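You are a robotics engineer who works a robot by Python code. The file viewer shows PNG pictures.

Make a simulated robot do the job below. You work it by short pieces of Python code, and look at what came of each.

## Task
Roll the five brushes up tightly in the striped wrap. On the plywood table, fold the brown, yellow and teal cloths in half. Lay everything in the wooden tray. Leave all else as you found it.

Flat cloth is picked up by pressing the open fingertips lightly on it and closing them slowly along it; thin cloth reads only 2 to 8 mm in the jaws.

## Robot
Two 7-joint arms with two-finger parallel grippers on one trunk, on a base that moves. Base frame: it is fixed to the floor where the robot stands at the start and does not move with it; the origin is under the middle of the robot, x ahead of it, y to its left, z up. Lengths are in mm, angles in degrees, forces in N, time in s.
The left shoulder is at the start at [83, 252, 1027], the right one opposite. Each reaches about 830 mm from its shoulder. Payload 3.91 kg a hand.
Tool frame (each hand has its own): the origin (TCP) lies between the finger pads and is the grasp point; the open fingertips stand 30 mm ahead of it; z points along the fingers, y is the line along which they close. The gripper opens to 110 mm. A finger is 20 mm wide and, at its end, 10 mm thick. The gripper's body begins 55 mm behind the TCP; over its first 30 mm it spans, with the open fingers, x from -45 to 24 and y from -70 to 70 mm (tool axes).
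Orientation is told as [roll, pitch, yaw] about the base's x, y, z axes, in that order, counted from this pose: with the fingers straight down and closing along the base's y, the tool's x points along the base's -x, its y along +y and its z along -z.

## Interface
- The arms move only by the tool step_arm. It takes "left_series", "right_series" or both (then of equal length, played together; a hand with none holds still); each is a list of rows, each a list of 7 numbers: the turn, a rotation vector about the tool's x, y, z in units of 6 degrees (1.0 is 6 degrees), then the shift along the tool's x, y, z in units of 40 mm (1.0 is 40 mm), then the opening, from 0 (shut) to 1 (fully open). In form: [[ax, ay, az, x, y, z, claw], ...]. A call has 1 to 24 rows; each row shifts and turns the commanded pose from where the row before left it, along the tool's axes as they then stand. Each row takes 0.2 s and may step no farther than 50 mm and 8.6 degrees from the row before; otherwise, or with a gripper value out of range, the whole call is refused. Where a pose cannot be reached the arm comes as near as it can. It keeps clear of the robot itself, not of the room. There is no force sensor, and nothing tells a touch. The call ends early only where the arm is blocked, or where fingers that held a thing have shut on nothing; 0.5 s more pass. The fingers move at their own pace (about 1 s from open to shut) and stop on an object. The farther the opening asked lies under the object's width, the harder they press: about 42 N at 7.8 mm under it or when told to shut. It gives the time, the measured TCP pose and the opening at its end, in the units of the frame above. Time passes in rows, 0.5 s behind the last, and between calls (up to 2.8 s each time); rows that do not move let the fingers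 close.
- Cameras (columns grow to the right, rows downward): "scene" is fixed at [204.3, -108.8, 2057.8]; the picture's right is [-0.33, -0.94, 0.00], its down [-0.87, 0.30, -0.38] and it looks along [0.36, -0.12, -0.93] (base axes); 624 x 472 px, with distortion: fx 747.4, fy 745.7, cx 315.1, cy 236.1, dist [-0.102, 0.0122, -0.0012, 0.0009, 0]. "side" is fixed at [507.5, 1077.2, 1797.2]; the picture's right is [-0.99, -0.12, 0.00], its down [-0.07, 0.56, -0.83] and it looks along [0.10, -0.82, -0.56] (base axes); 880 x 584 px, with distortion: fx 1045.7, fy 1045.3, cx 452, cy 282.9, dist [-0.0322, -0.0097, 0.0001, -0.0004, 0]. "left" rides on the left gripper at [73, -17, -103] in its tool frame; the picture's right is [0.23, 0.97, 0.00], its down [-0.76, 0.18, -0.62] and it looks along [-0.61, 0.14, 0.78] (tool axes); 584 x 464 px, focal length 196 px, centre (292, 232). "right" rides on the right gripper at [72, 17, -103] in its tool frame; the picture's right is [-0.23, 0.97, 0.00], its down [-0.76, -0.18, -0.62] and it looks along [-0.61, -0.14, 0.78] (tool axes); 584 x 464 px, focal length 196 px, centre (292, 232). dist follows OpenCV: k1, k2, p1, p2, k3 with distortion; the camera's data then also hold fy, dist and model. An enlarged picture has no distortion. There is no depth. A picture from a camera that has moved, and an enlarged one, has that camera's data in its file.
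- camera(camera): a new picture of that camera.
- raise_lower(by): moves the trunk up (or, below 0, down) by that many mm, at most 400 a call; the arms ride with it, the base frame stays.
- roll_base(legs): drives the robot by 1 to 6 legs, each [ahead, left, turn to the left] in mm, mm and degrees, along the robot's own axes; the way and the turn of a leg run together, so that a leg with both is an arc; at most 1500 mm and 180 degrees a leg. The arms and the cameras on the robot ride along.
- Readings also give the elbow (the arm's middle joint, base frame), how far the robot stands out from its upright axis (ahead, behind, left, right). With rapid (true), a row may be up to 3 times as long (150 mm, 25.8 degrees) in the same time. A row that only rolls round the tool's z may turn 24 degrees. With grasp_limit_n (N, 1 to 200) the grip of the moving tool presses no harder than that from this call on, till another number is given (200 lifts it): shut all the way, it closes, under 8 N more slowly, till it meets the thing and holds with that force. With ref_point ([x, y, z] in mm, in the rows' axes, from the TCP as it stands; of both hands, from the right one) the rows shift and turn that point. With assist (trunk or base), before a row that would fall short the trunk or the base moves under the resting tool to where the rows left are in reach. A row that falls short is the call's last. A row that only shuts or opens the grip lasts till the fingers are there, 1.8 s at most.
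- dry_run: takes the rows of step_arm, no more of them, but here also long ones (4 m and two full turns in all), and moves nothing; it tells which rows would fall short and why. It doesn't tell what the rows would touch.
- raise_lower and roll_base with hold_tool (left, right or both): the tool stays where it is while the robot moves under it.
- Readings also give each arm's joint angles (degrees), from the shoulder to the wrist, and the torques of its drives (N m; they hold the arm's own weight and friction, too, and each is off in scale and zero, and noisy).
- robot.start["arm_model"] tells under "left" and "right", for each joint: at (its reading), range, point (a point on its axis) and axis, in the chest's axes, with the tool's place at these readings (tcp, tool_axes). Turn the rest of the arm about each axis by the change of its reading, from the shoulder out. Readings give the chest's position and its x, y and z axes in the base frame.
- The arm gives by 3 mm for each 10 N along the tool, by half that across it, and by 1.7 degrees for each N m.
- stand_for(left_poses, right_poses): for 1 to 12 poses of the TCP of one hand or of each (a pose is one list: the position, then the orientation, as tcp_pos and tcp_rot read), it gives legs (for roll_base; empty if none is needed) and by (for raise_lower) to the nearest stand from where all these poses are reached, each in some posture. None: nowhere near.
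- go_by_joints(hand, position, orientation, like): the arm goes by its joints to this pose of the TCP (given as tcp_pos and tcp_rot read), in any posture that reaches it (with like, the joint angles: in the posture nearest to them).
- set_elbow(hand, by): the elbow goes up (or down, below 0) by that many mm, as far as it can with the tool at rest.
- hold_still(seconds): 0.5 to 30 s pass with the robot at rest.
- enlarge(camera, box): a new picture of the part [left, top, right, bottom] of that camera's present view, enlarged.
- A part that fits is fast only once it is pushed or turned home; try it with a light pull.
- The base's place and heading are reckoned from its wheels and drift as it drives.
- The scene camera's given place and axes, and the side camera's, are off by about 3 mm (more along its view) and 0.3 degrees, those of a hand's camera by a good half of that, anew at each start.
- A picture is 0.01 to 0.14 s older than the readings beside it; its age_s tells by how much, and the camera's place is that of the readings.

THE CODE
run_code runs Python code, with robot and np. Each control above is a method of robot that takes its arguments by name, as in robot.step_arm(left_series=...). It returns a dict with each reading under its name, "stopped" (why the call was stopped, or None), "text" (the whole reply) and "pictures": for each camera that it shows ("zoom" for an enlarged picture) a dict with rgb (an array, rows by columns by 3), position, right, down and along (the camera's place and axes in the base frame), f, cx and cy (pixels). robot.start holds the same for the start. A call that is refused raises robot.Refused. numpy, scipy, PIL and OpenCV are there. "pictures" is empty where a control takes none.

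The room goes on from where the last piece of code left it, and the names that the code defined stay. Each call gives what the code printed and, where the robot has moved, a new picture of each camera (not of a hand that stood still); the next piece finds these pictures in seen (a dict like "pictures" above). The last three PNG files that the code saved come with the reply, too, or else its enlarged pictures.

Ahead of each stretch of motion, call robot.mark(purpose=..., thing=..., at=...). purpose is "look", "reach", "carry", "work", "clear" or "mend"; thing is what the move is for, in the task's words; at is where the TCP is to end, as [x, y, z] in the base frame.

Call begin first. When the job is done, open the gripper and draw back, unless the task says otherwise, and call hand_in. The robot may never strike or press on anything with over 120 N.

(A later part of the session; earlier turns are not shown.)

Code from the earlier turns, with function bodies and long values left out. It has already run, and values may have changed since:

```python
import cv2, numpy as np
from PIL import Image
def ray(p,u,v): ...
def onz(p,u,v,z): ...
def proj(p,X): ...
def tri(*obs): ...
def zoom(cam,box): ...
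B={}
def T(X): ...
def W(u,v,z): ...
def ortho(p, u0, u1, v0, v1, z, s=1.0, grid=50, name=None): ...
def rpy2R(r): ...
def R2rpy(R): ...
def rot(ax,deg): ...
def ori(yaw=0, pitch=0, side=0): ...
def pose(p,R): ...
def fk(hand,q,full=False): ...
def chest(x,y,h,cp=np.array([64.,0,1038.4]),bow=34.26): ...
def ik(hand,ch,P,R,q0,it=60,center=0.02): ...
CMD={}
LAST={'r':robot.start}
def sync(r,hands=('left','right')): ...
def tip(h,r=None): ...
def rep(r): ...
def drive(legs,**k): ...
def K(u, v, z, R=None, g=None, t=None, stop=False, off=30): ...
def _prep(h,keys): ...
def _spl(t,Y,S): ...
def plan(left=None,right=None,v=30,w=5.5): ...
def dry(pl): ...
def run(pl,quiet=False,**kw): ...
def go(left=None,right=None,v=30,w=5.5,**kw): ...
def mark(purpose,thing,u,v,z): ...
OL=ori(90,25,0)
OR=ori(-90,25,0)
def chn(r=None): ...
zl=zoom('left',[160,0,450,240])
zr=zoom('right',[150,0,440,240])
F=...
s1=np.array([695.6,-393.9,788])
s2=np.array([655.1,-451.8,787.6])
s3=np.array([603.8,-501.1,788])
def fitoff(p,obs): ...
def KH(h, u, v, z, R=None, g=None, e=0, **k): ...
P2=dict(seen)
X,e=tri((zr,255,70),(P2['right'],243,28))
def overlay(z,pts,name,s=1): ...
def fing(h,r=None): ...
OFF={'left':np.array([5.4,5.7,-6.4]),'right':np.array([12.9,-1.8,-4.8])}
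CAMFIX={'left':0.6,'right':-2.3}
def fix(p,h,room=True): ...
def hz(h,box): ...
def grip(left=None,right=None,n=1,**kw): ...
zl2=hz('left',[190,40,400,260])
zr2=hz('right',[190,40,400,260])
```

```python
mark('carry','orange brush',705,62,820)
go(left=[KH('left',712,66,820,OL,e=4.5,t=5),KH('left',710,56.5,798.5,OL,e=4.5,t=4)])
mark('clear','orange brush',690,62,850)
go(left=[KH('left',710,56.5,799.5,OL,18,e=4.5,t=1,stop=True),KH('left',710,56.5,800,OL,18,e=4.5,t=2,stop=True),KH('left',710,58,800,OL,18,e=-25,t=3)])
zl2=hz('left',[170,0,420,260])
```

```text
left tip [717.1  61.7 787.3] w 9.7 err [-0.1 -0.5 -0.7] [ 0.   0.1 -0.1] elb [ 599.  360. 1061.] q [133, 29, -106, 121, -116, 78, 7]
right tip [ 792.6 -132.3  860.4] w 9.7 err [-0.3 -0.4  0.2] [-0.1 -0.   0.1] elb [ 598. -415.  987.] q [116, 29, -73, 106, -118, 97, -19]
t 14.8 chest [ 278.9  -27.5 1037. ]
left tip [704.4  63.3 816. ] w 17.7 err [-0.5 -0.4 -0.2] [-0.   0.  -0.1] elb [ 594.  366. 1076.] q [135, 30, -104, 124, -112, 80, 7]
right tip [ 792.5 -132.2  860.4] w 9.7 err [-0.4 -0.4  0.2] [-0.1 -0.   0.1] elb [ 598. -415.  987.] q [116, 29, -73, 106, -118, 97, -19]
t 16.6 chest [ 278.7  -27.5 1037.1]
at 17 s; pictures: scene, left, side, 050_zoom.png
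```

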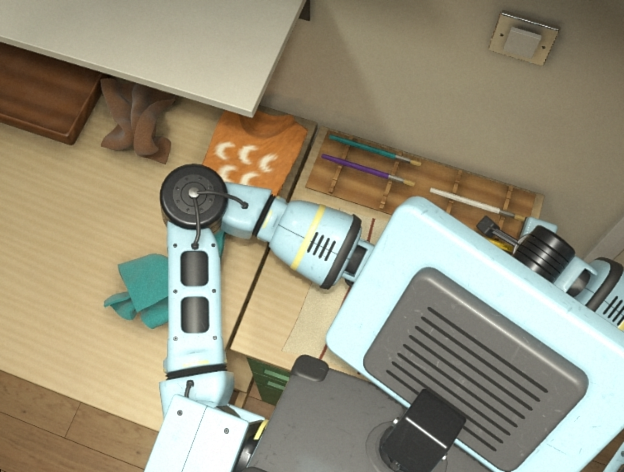

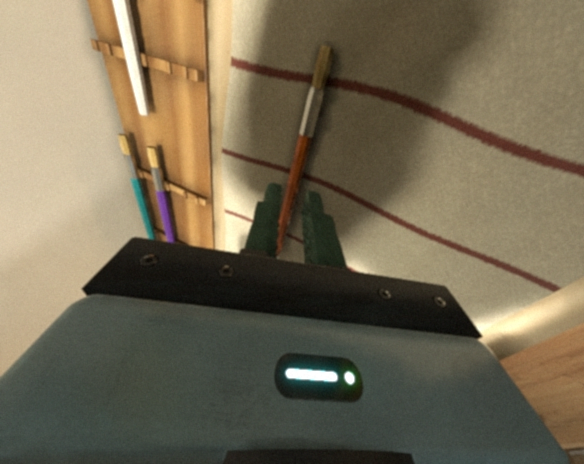

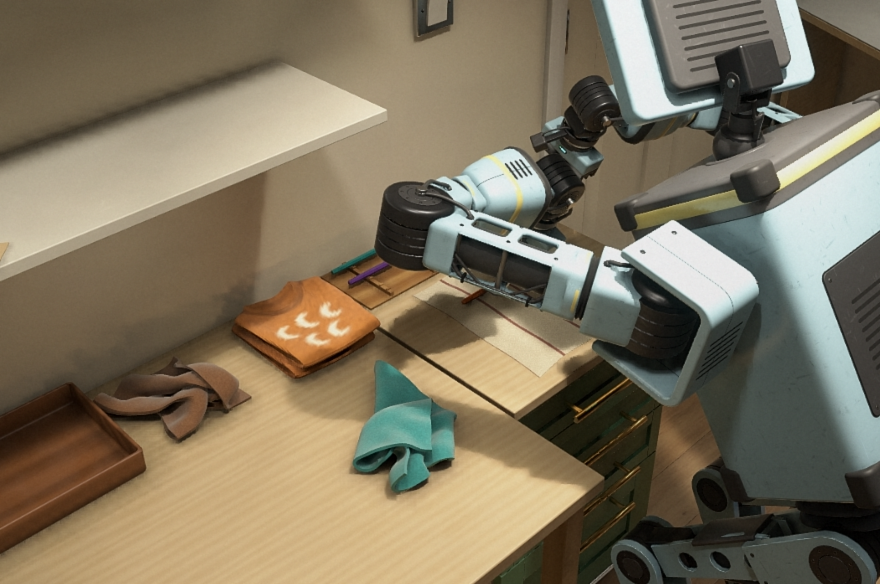

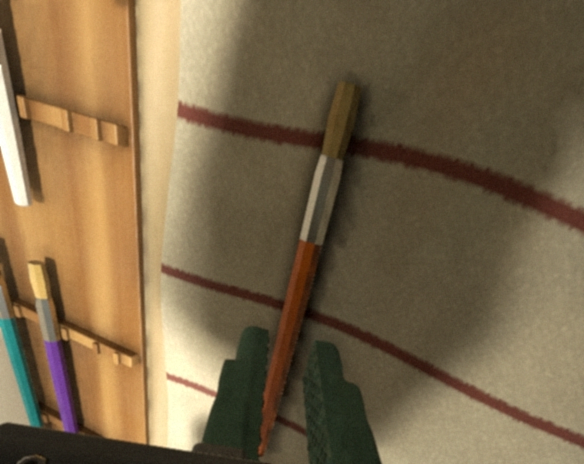

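```python
print([T(onz(zl2,*a,792.5)) for a in [(347,86),(311,243),(263,452)]])
print(fitoff(zl2,[(s3,179,109),(s2,162,269),(s1,167,377),(F['purple'],51,340),(B['purple'][1],36,262),(B['white'][0],21,203)]))
pl=plan(left=[KH('left',760,130,855,t=4),KH('left',845,168,848,g=22,t=4),KH('left',872.8,168,804.5,OL,22,e=-14,t=3)],
        right=[KH('right',745,-100,850,t=4),KH('right',695,10,830,t=4),KH('right',694,56.5,818,OR,e=4.5,t=3)])
d=dry(pl)
if 'every row' in d['text']:
    mark('carry','yellow brush',695,55,840);run(pl)
    zl2=hz('left',[190,40,400,260]);zr2=hz('right',[170,0,420,260])
```

```text
[array([711.9, -31.8, 792.5]), array([710.5,  19.1, 792.5]), array([707.2, 147. , 792.5])]
(array([-1.4, -2.4,  2. ]), [0.6, 0.6, 1.1, 1.6, 0.9, 0.5])
dry 11 rows: every row is in reach
left tip [872.2 173.7 810.8] w 20.7 err [-0.1 -0.1  0. ] [ 0.2 -0.  -0.1] elb [ 577.  401. 1058.] q [132, 37, -104, 92, -106, 67, -30]
right tip [708.4  54.  808.9] w 9.7 err [-0.4 -0.6 -0.2] [-0.2 -0.   0.2] elb [ 624. -253.  975.] q [115, 0, -84, 99, -124, 99, 3]
t 19.3 chest [ 278.4  -27.6 1038.4]
at 19 s; pictures: scene, right, left, side, 054_zoom.png, 055_zoom.png
```

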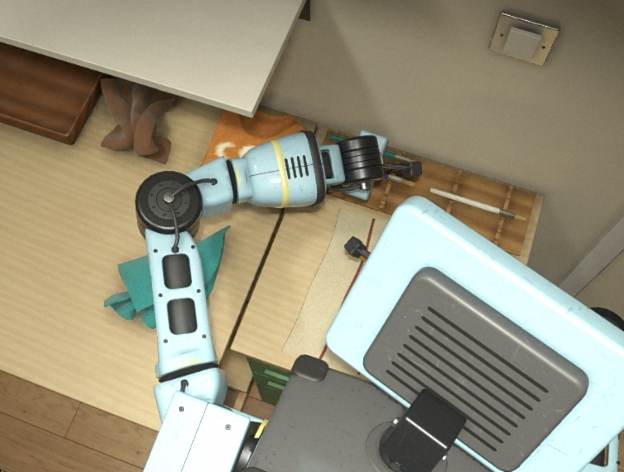

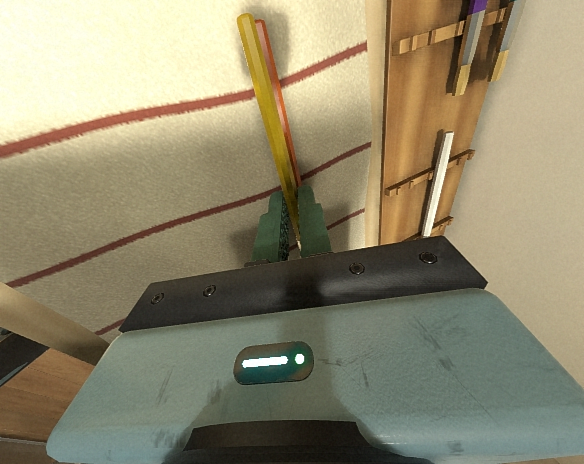

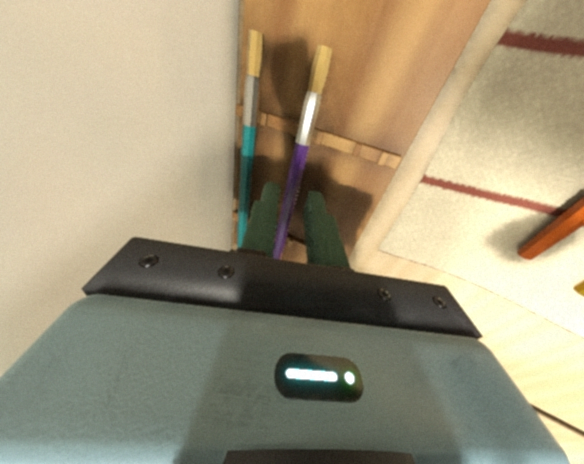

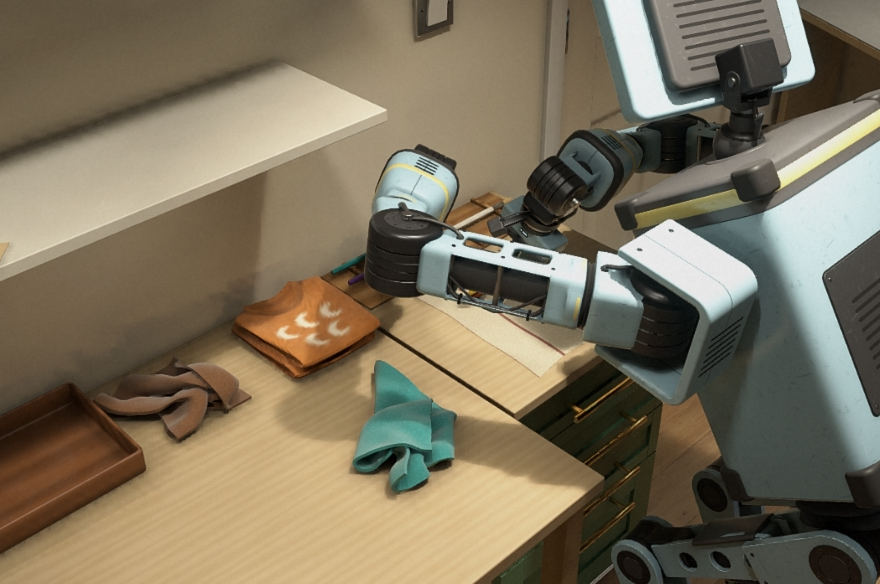

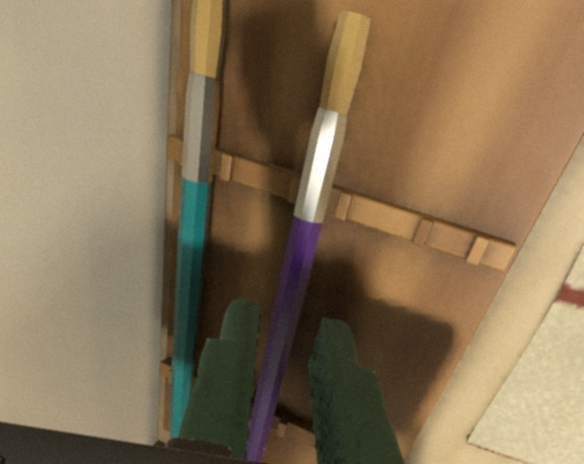

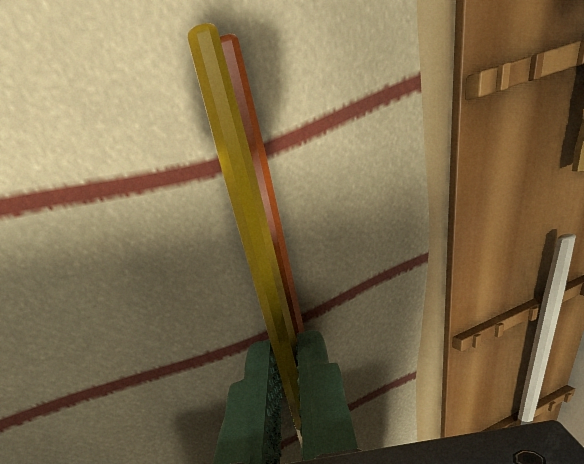

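```python
print(fitoff(zr2,[(s1,420,83),(s2,428,258),(s3,416,375),(B['white'][0],566,237)]))
print('orange end',T(onz(zr2,229,37,792.5)),'right edge pts',[T(onz(zr2,*a,792.5)) for a in [(240,42),(266,150),(285,240),(301,320)]])
print('yellow end',T(onz(zr2,203,27,818)),T(onz(zr2,278,320,818)))
print('left view of both',T(onz(fix(seen['left'],'left'),523,252,792.5)))
print(fitoff(zl2,[(F['teal'],196,180),(F['purple'],308,220),(B['purple'][1],354,14),(s1,558,293),(np.array([736.4,-342.1,787.2]),469,441)]))
```

```text
(array([-0.7,  1.5,  1.3]), [1.2, 0.1, 0.6, 0.9])
orange end [709.8 155.9 792.5] right edge pts [array([713. , 154.3, 792.5]), array([714. , 126.3, 792.5]), array([714. ,  95.6, 792.5]), array([713.5,  59.8, 792.5])]
yellow end [694.1 153.8 818. ] [693.9  75.5 818. ]
left view of both [715.  148.8 792.5]
(array([ 0.9, -0.3, -0.7]), [1.3, 1.0, 1.2, 1.8, 2.4])
at 19 s; pictures: none, as the robot has not moved
```

```python
mark('carry','yellow brush',700,55,820)
go(left=[KH('left',873.3,168,804.2,OL,22,e=4.5,t=4)],right=[KH('right',697.8,57,800,OR,e=4.5,t=4)])
go(left=[KH('left',873.3,168,804.2,OL,0,e=4.5,t=1,stop=True),KH('left',873.3,168,804.2,OL,0,e=4.5,t=2,stop=True),KH('left',873.3,168,804.2,OL,0,e=4.5,t=3)],
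   right=[KH('right',697.8,57,801,OR,18,e=4.5,t=1,stop=True),KH('right',697.8,57,801.5,OR,18,e=4.5,t=2,stop=True),KH('right',697.8,55,801.5,OR,18,e=-25,t=3)])
zr2=hz('right',[170,0,420,260])
```

```text
left tip [881.1 173.2 793.5] w 20.7 err [ 0.4 -0.5 -0.2] [ 0.2 -0.1 -0.1] elb [ 582.  395. 1049.] q [130, 36, -104, 90, -107, 65, -30]
right tip [712.5  54.6 791. ] w 9.7 err [-0.2 -0.6 -0.1] [-0.1 -0.1  0.2] elb [ 622. -253.  967.] q [113, 0, -86, 98, -125, 98, 3]
t 20.5 chest [ 278.4  -27.6 1038.4]
left tip [880.9 173.4 793.5] w 9.4 err [ 0.3 -0.4 -0.2] [ 0.2 -0.1 -0.1] elb [ 582.  395. 1049.] q [130, 36, -104, 90, -107, 65, -30]
right tip [700.1  52.4 819.5] w 17.7 err [-0.1 -0.7  0.2] [-0.1 -0.1 -0.3] elb [ 624. -253.  980.] q [116, 0, -83, 100, -123, 101, 5]
t 23.2 chest [ 278.4  -27.6 1038.4]
at 23 s; pictures: scene, right, left, side, 059_zoom.png
```

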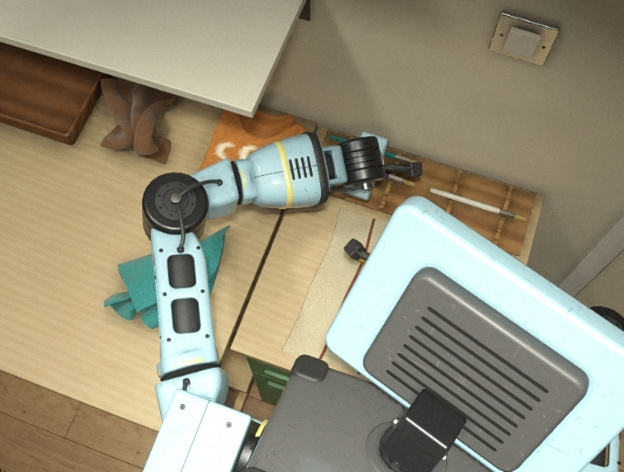

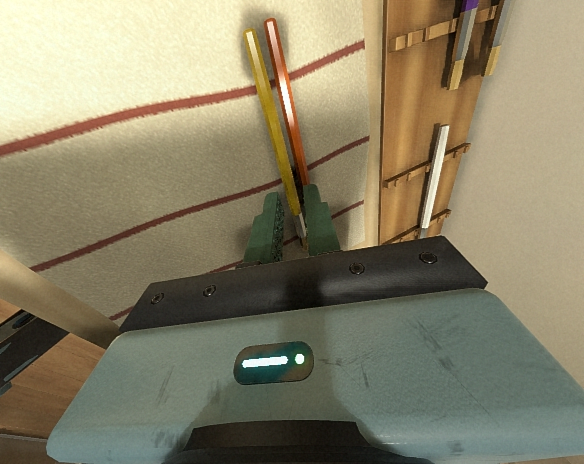

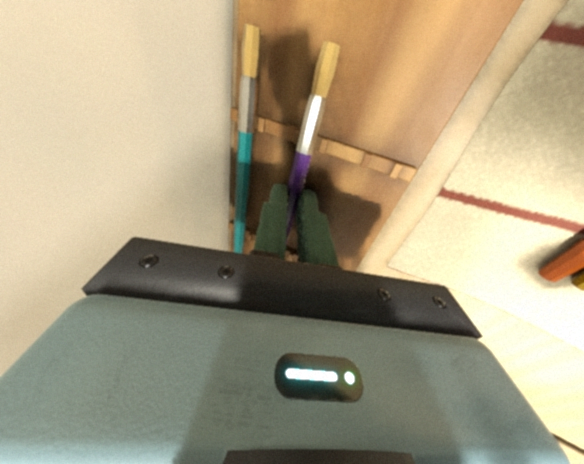

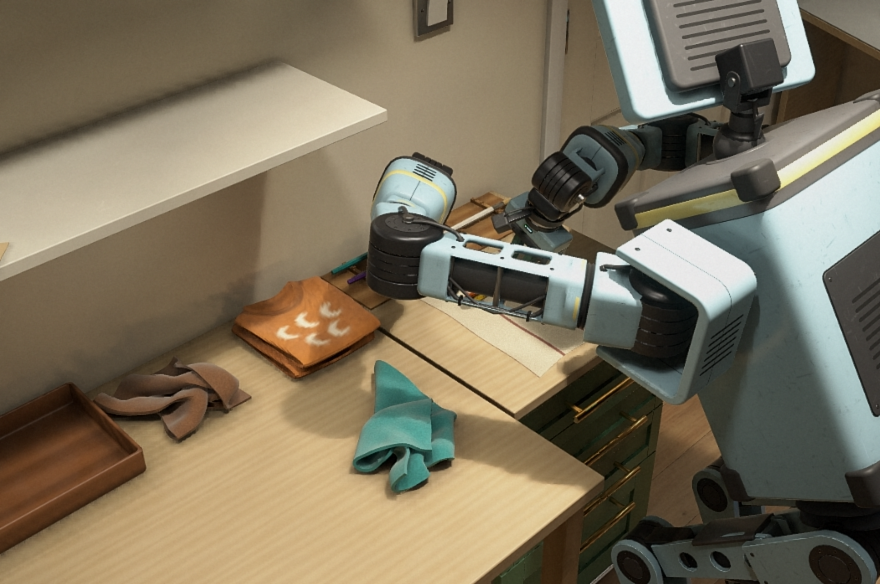

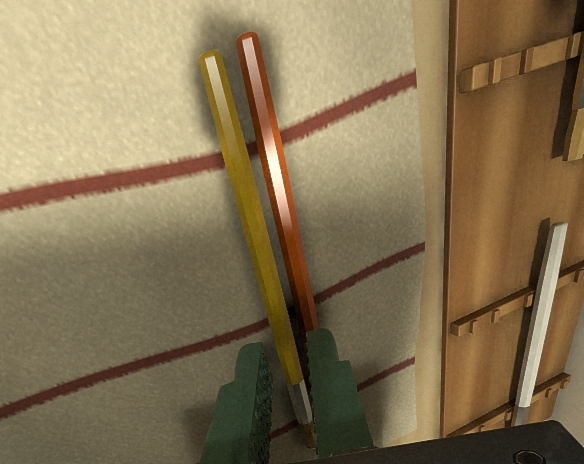

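```python
print('orange',[T(onz(zr2,*a,793.5)) for a in [(246,35),(297,290)]],'yellow',[T(onz(zr2,*a,793.5)) for a in [(209,54),(296,381)]])
pl=plan(left=[KH('left',864,168,828,t=3),KH('left',810,168,850,t=3),KH('left',720,150,842,t=4),KH('left',684,75,824,t=4),KH('left',684,57,815,OL,e=4.5,t=2)],
        right=[KH('right',720,-5,842,t=3),KH('right',780,-48,852,t=3),KH('right',850,-50,845,g=22,t=4),KH('right',865,-47,821,t=4),KH('right',873.2,-47,805.2,OR,22,e=-14,t=2)])
d=dry(pl)
if 'every row' in d['text']:
    mark('carry','purple brush',680,62,835);run(pl)
    zr2=hz('right',[190,40,400,260]);zl2=hz('left',[170,0,420,260])
```

```text
orange [array([712.3, 155.7, 793.5]), array([710.5,  68.9, 793.5])] yellow [array([698. , 153.4, 793.5]), array([698.2,  21.2, 793.5])]
dry 16 rows: every row is in reach
left tip [692.2  62.5 803.9] w 9.4 err [ 0.9 -0.2 -0.6] [ 0.1 -0.  -0. ] elb [ 596.  363. 1071.] q [134, 30, -105, 126, -114, 81, 10]
right tip [880.7 -49.5 812.9] w 20.7 err [ 0.4 -0.6 -0.3] [-0.3 -0.2  0.2] elb [ 625. -311.  988.] q [117, 10, -81, 75, -122, 84, -26]
t 26.8 chest [ 278.7  -27.4 1039.1]
at 27 s; pictures: scene, right, left, side, 063_zoom.png, 064_zoom.png
```

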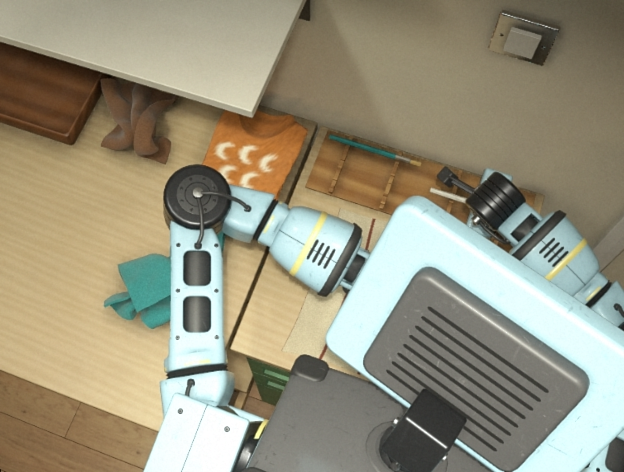

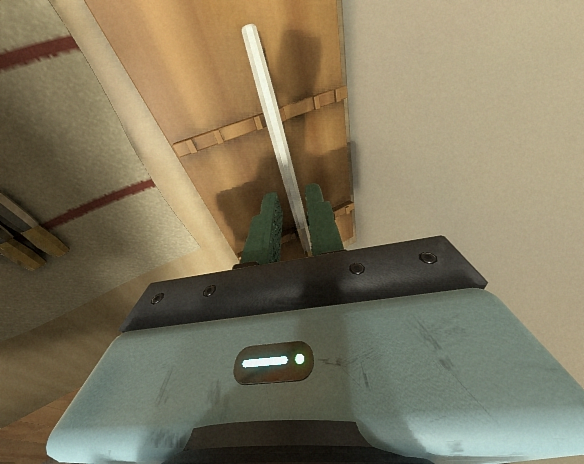

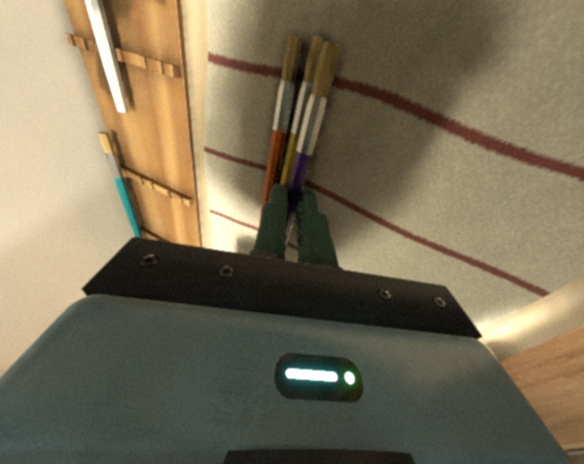

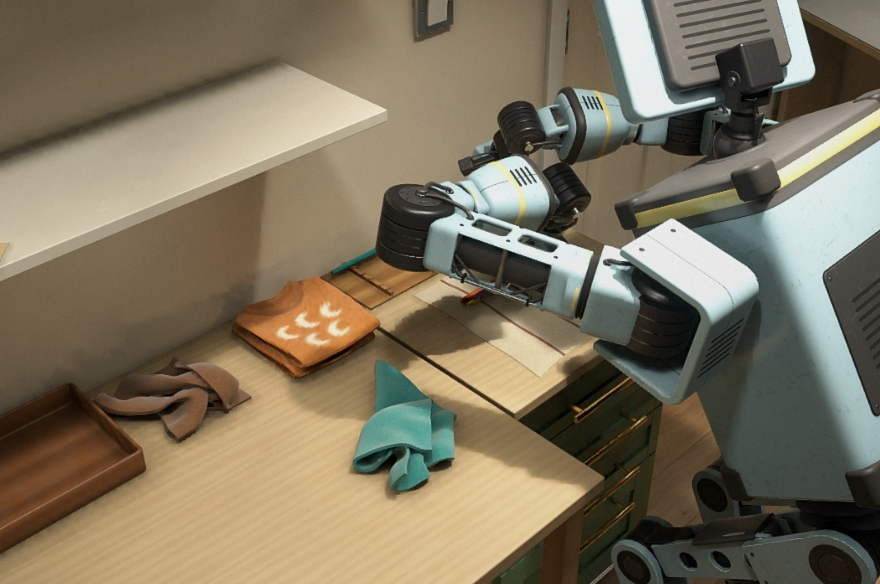

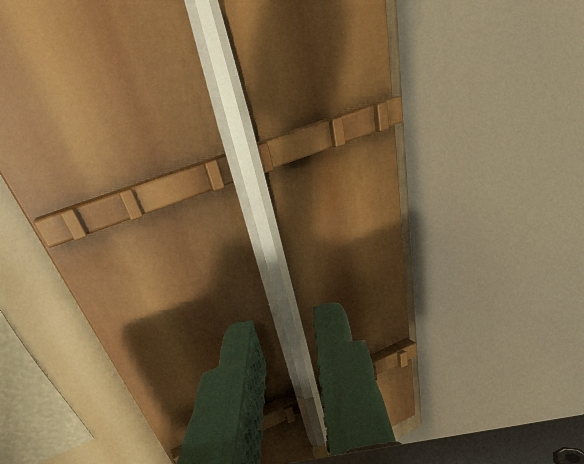

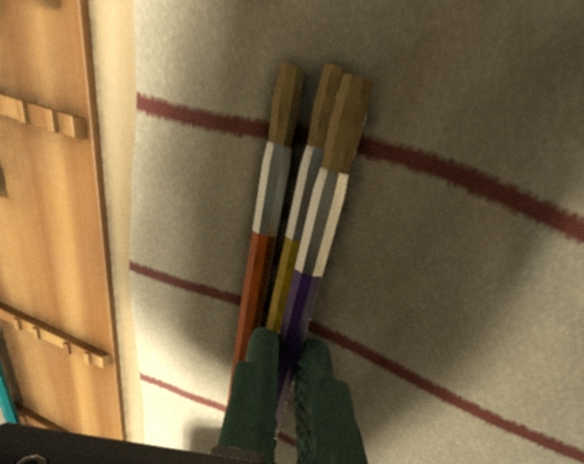

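```python
yo=[T(onz(zl2,*a,794)) for a in [(263,234),(294,239)]];print(yo,T(onz(zr2,265,260,805)),T(onz(zr2,205,10,805)))
uy=yo[1][0];up=uy-10.6
mark('carry','purple brush',up,62,820)
go(right=[KH('right',873.7,-47,805.0,OR,22,e=4.5,t=4)],left=[KH('left',up,57,800.3,OL,e=4.5,t=4)])
go(right=[KH('right',873.7,-47,805,OR,0,e=4.5,t=1,stop=True),KH('right',873.7,-47,805,OR,0,e=4.5,t=2,stop=True),KH('right',873.7,-47,805,OR,0,e=4.5,t=3)],
   left=[KH('left',up,57,801.3,OL,18,e=4.5,t=1,stop=True),KH('left',up,57,801.8,OL,18,e=4.5,t=2,stop=True),KH('left',up,59,801.8,OL,18,e=-25,t=3)])
zl2=hz('left',[170,0,420,260])
```

```text
[array([715. ,  18.3, 794. ]), array([701.1,  16. , 794. ])] [870.9 -22.4 805. ] [872.2  42.6 805. ]
left tip [698.6  62.5 789.3] w 9.4 err [ 0.7 -0.3 -0.5] [ 0.1 -0.1 -0.1] elb [ 598.  362. 1062.] q [132, 29, -106, 124, -116, 80, 10]
right tip [888.2 -49.3 797.3] w 20.7 err [-0.3 -0.5  1.2] [ 0.1  0.1 -0.1] elb [ 624. -305.  981.] q [115, 10, -82, 72, -122, 82, -27]
t 28.1 chest [ 278.2  -27.6 1039.2]
left tip [686.   64.5 817.5] w 17.5 err [ 0.6 -0.2 -0.5] [ 0.1 -0.1 -0.1] elb [ 594.  366. 1079.] q [135, 30, -104, 127, -112, 82, 10]
right tip [888.8 -49.5 796.1] w 9.7 err [ 0.3 -0.7 -0. ] [-0.1 -0.1  0. ] elb [ 625. -306.  981.] q [115, 10, -82, 72, -123, 82, -27]
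t 30.6 chest [ 278.6  -27.5 1039.2]
at 31 s; pictures: scene, right, left, side, 068_zoom.png
```

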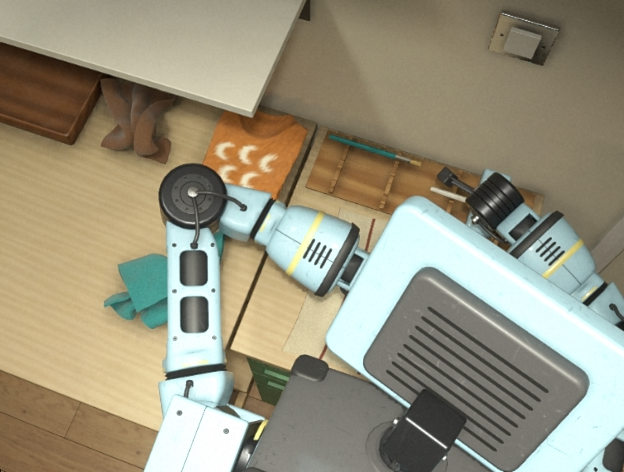

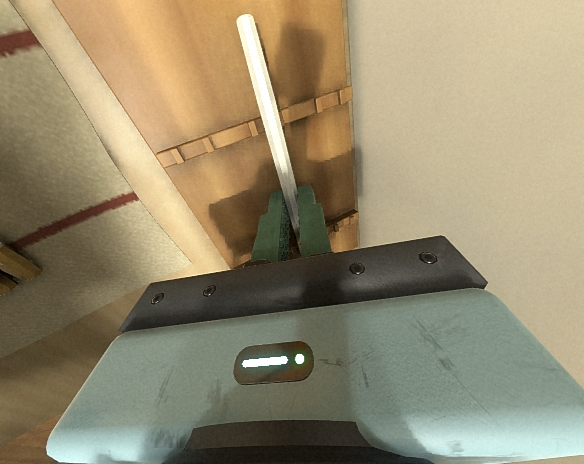

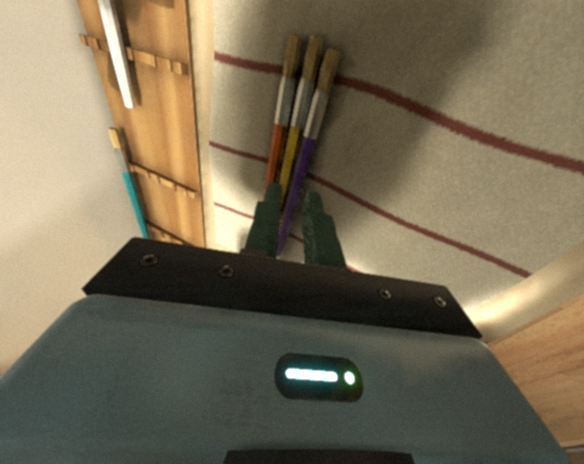

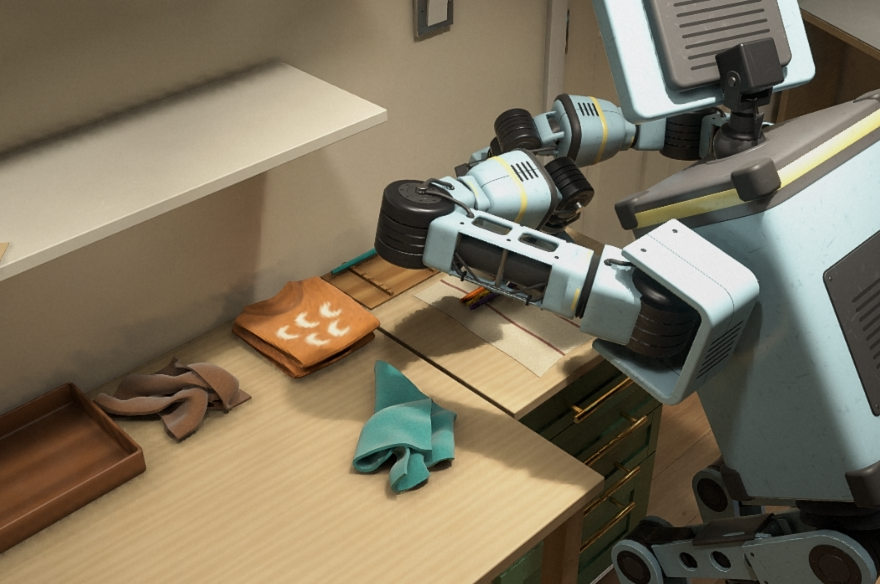

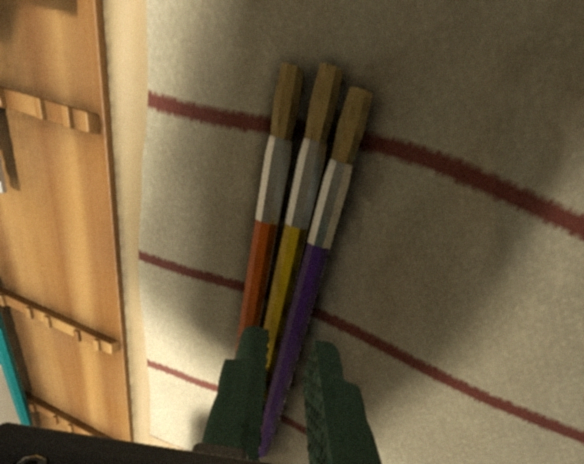

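```python
print([T(onz(zl2,*a,794)) for a in [(266,221),(296,228),(318,247)]])
pl=plan(left=[KH('left',700,120,842,t=3),KH('left',770,172,852,t=3),KH('left',860,172,852,g=22,t=4),KH('left',905,169,826,t=4),KH('left',917.8,168,804.2,OL,22,e=-14,t=2)],
        right=[KH('right',864,-48,828,t=3),KH('right',820,-52,850,t=3),KH('right',735,-40,848,t=4),KH('right',701,38,830,t=4),KH('right',699,57,820,OR,e=4.5,t=2)])
d=dry(pl)
if 'every row' in d['text']:
    mark('carry','white brush',700,55,842);run(pl)
    zl2=hz('left',[190,40,400,260]);zr2=hz('right',[170,0,420,260])
```

```text
[array([715. ,  17.8, 794. ]), array([700.4,  16.4, 794. ]), array([688.6,  20.5, 794. ])]
dry 16 rows: every row is in reach
left tip [917.7 173.6 809.7] w 20.5 err [ 0.5 -0.2 -0.8] [ 0.3  0.2 -0.1] elb [ 594.  373. 1052.] q [130, 31, -103, 79, -103, 65, -38]
right tip [713.6  54.9 810.3] w 9.7 err [-0.3 -0.3 -0.8] [ 0.1 -0.1 -0. ] elb [ 624. -253.  977.] q [115, 0, -84, 98, -124, 99, 3]
t 34.1 chest [ 278.6  -27.2 1038.5]
at 34 s; pictures: scene, right, left, side, 072_zoom.png, 073_zoom.png
```

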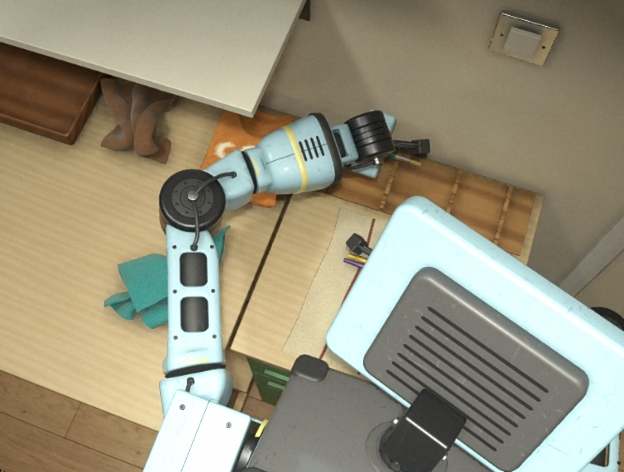

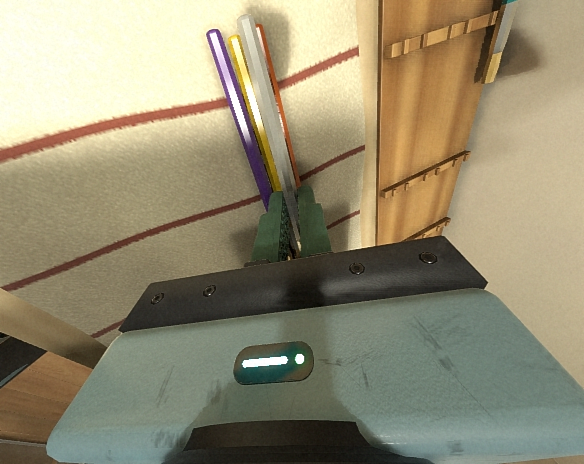

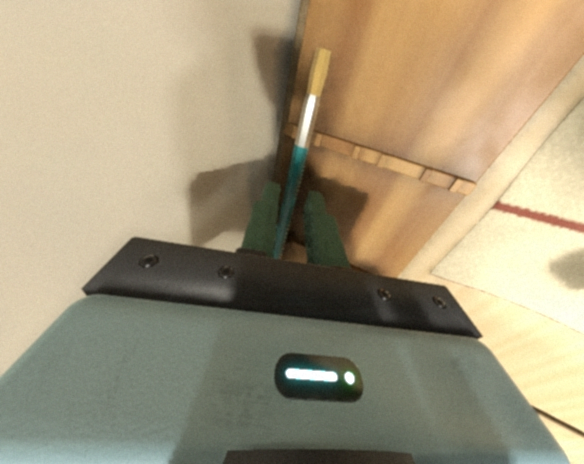

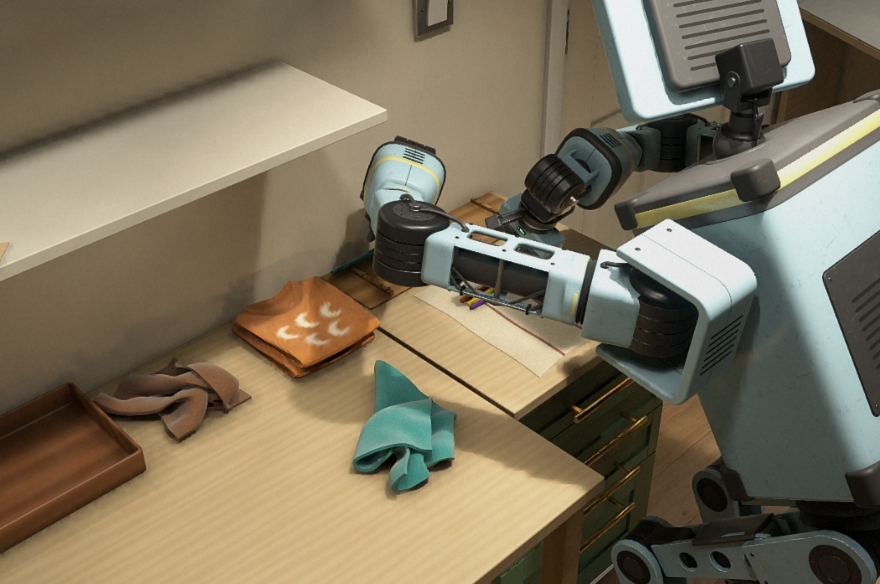

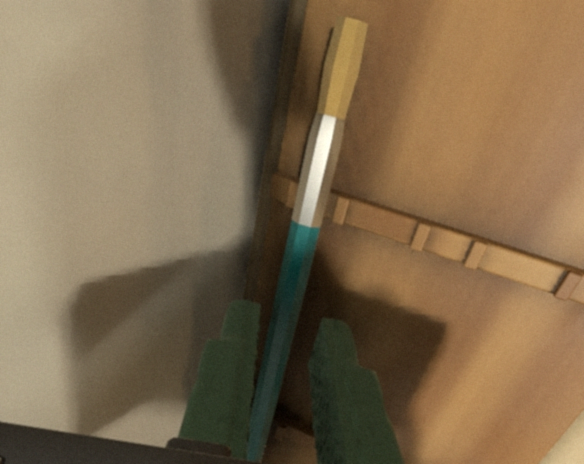

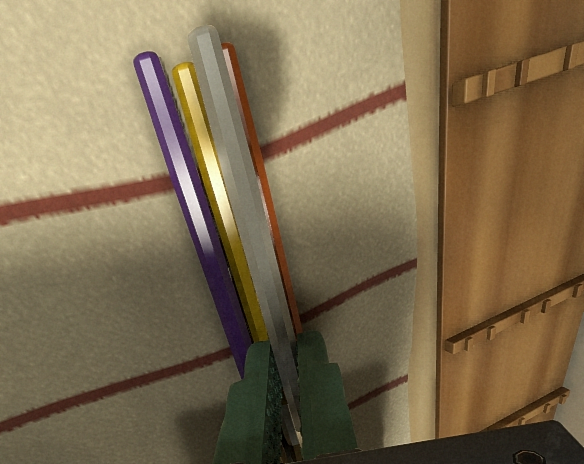

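```python
print([T(onz(zr2,*a,793.7)) for a in [(146,55),(232,330),(184,66),(259,335),(232,46),(298,320)]],T(onz(zl2,306,225,804.3)))
OR5=ori(-90,4,0)
mark('carry','white brush',717,55,826)
go(left=[KH('left',918.8,168,804.2,OL,22,e=4.5,t=4,stop=True),KH('left',918.8,168,804.2,OL,22,e=4.5,t=3)],right=[KH('right',704,57,812,OR5,e=4.5,t=4),KH('right',704.6,57,804.2,OR5,e=4.5,t=3)])
go(left=[KH('left',918.8,168,804.2,OL,0,e=4.5,t=1,stop=True),KH('left',918.8,168,804.2,OL,0,e=4.5,t=1,stop=True),KH('left',918.8,168,804.2,OL,0,e=4.5,t=3)],
   right=[KH('right',704.6,57,804.5,OR5,18,e=4.5,t=1,stop=True),KH('right',704.6,57,805,OR5,18,e=4.5,t=1,stop=True),KH('right',704.6,55,805,OR5,18,e=-25,t=3)])
zr2=hz('right',[170,0,420,260])
```

```text
[array([688.8, 157.3, 793.7]), array([685.4,  69.3, 793.7]), array([698.9, 153.2, 793.7]), array([696.6,  62.1, 793.7]), array([715.8, 155.1, 793.7]), array([717.1,  61.4, 793.7])] [918.5 132.6 804.3]
left tip [926.9 172.9 793.6] w 20.5 err [ 0.8 -1.  -0.1] [ 0.3  0.1 -0.1] elb [ 599.  365. 1043.] q [128, 30, -103, 76, -103, 63, -39]
right tip [717.9  54.9 794.5] w 9.7 err [-0.1 -0.3 -0.4] [-0.1 -0.3  0.2] elb [ 621. -240.  967.] q [113, -2, -78, 81, -108, 99, -11]
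t 35.8 chest [ 278.5  -27.4 1038.5]
left tip [926.5 173.2 793.4] w 9.9 err [ 0.4 -0.4 -0.3] [-0.1 -0.1 -0.1] elb [ 597.  367. 1042.] q [128, 30, -103, 76, -103, 63, -39]
right tip [715.2  53.1 825.4] w 17.7 err [-0.7 -0.1  0.2] [-0.1 -0.3  0.1] elb [ 626. -242.  993.] q [118, -2, -79, 82, -103, 100, -9]
t 38.0 chest [ 278.5  -27.3 1038.1]
at 38 s; pictures: scene, right, left, side, 077_zoom.png
```

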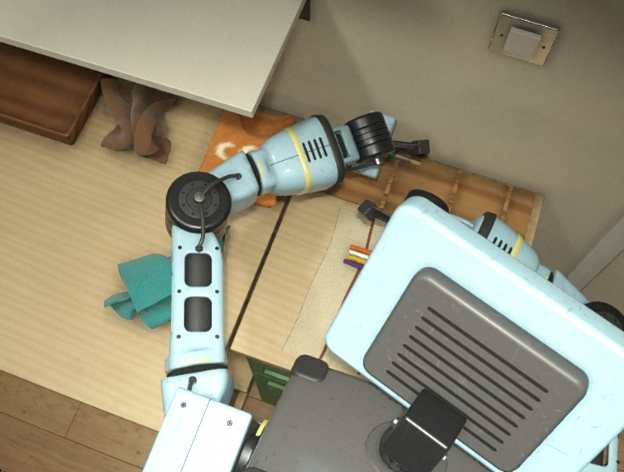

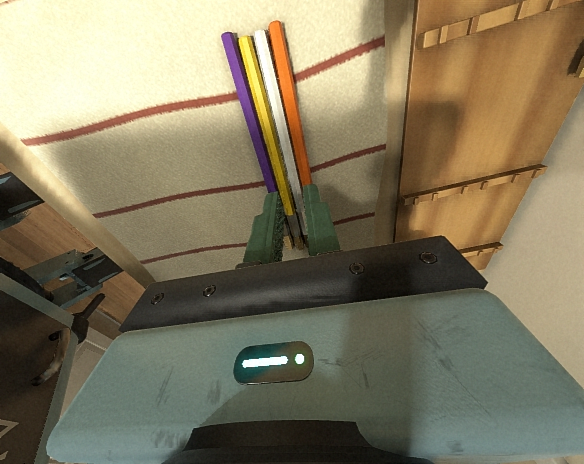

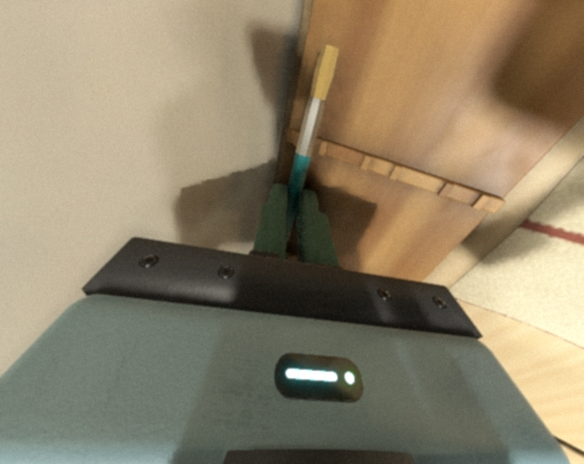

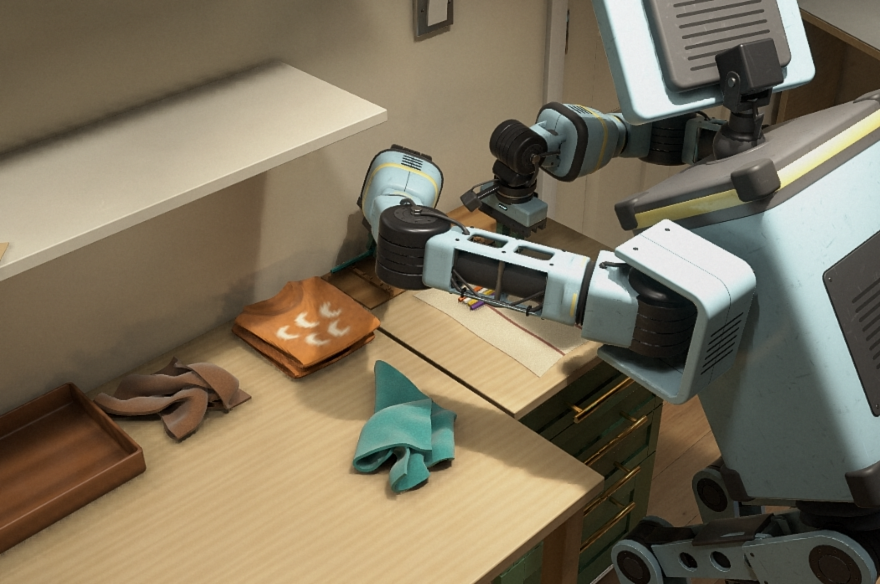

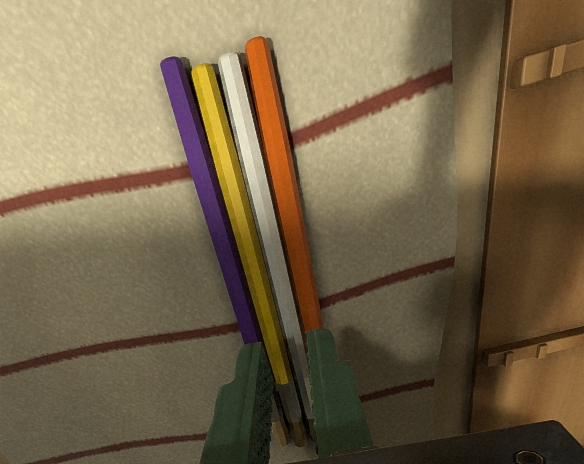

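```python
print([T(onz(zr2,*a,793.7)) for a in [(171,60),(250,335),(203,67),(275,350),(230,56),(292,350),(256,40),(311,322)]])
OL5=ori(90,4,0);OR0=ori(-90,0,0);OL0=ori(90,0,0)
pl=plan(left=[KH('left',909,168,828,t=3),KH('left',850,172,852,t=3),KH('left',745,165,850,ori(90,12,0),t=4),KH('left',706,80,832,OL5,t=4),KH('left',703,57,820,OL5,e=4.5,t=2)],
        right=[KH('right',712,-10,846,t=3),KH('right',730,-70,856,t=3),KH('right',760,-120,862,OR0,30,t=4),KH('right',768,-130,862,t=4),KH('right',768,-130,862,OR0,36,t=2)])
d=dry(pl)
if 'every row' in d['text']:
    mark('carry','teal brush',707,62,840);run(pl)
    zl2=hz('left',[170,0,420,260])
```

```text
[array([687.7, 155.9, 793.7]), array([684.8,  52.9, 793.7]), array([697.6, 152. , 793.7]), array([695.2,  41.2, 793.7]), array([707.5, 152.5, 793.7]), array([704. ,  38.8, 793.7]), array([717.2, 154.3, 793.7]), array([716.9,  51.7, 793.7])]
dry 16 rows: every row is in reach
left tip [708.7  62.5 807.9] w 9.9 err [-0.1 -0.2 -1.2] [ 0.  -0.2  0.1] elb [ 600.  354. 1074.] q [134, 28, -102, 107, -88, 80, -11]
right tip [ 780.7 -132.7  857.3] w 36.3 err [-0.2 -0.8  0.1] [-0.2  0.1 -0. ] elb [ 612. -383. 1017.] q [121, 23, -77, 86, -94, 102, -28]
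t 41.6 chest [ 278.7  -27.4 1038.1]
at 42 s; pictures: scene, right, left, side, 081_zoom.png
```

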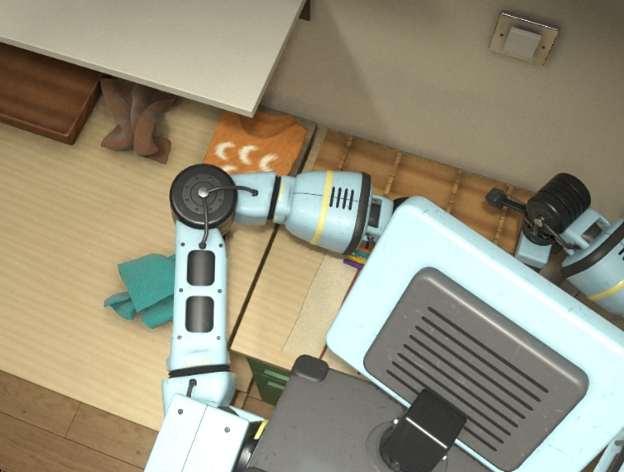

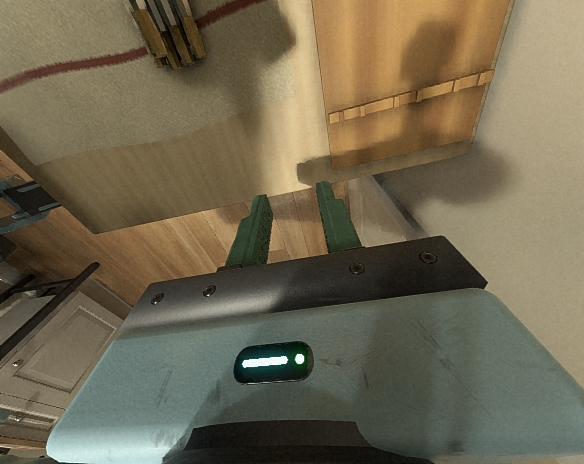

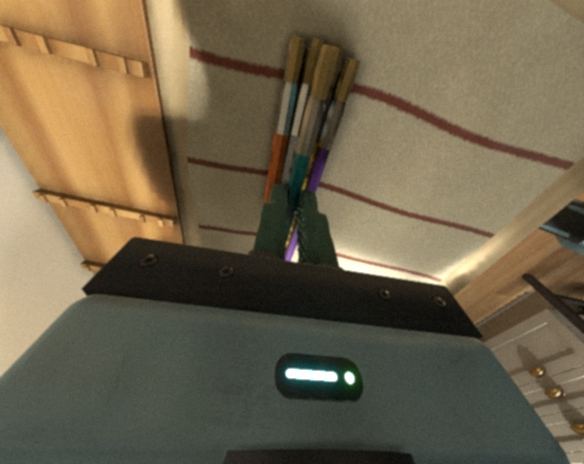

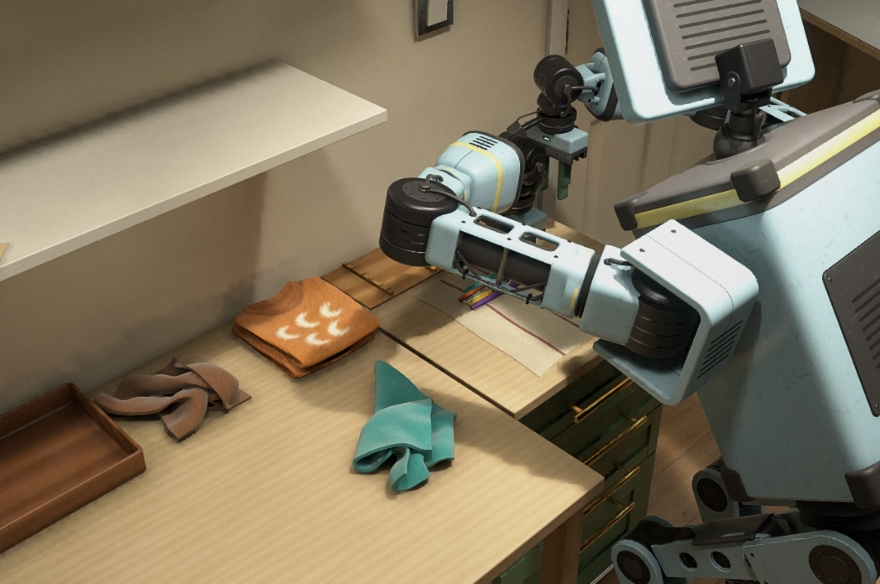

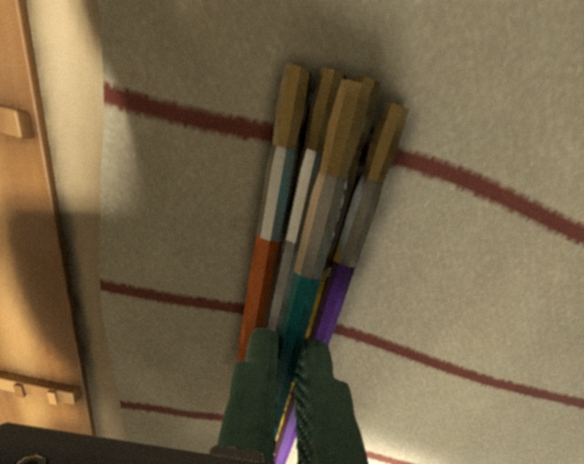

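```python
a=[T(onz(zl2,*a,794)) for a in [(268,239),(345,265)]];print(a)
um=(a[0][0]+a[1][0])/2-0.5
mark('carry','teal brush',um,62,826)
go(left=[KH('left',um,57,804.8,OL5,e=4.5,t=3)])
mark('reach','far hem of the striped wrap',778,170,840)
go(left=[KH('left',um,57,805,OL5,18,e=4.5,t=1,stop=True),KH('left',um,57,805.5,OL5,18,e=4.5,t=1,stop=True),KH('left',um,60,806,OL5,18,e=-16,t=2),KH('left',745,135,838,g=30,t=4),KH('left',772,168,815,OL0,34,t=4)],
   right=[KH('right',768,-130,862,t=1),KH('right',768,-130,862,t=1),KH('right',768,-130,862,t=2),KH('right',770,-85,842,t=4),KH('right',770,-48,815,OR0,34,t=4)])
zl2=hz('left',[170,0,450,260]);zr2=hz('right',[140,0,420,260])
```

```text
[array([721.6,  18.6, 794. ]), array([688.6,  20.4, 794. ])]
left tip [710.3  62.4 792.9] w 9.9 err [-0.1 -0.3 -1. ] [-0.1 -0.2  0.1] elb [ 602.  353. 1066.] q [133, 28, -103, 107, -89, 79, -11]
right tip [ 780.7 -132.7  857.4] w 36.3 err [-0.2 -0.8  0.2] [-0.2  0.1 -0. ] elb [ 612. -383. 1017.] q [121, 23, -77, 86, -94, 102, -28]
t 42.5 chest [ 278.7  -27.4 1038.1]
left tip [777.7 173.4 807.6] w 32.9 err [ 0.2 -0.4 -1. ] [ 0.1 -0.2 -0. ] elb [ 575.  404. 1066.] q [134, 38, -103, 93, -83, 82, -36]
right tip [782.6 -50.3 810.1] w 33.4 err [-0.2 -0.3 -0.1] [-0.3  0.1  0.1] elb [ 626. -313.  997.] q [118, 11, -80, 77, -98, 97, -25]
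t 45.8 chest [ 279.   -27.5 1037.8]
at 46 s; pictures: scene, right, left, side, 085_zoom.png, 086_zoom.png
```

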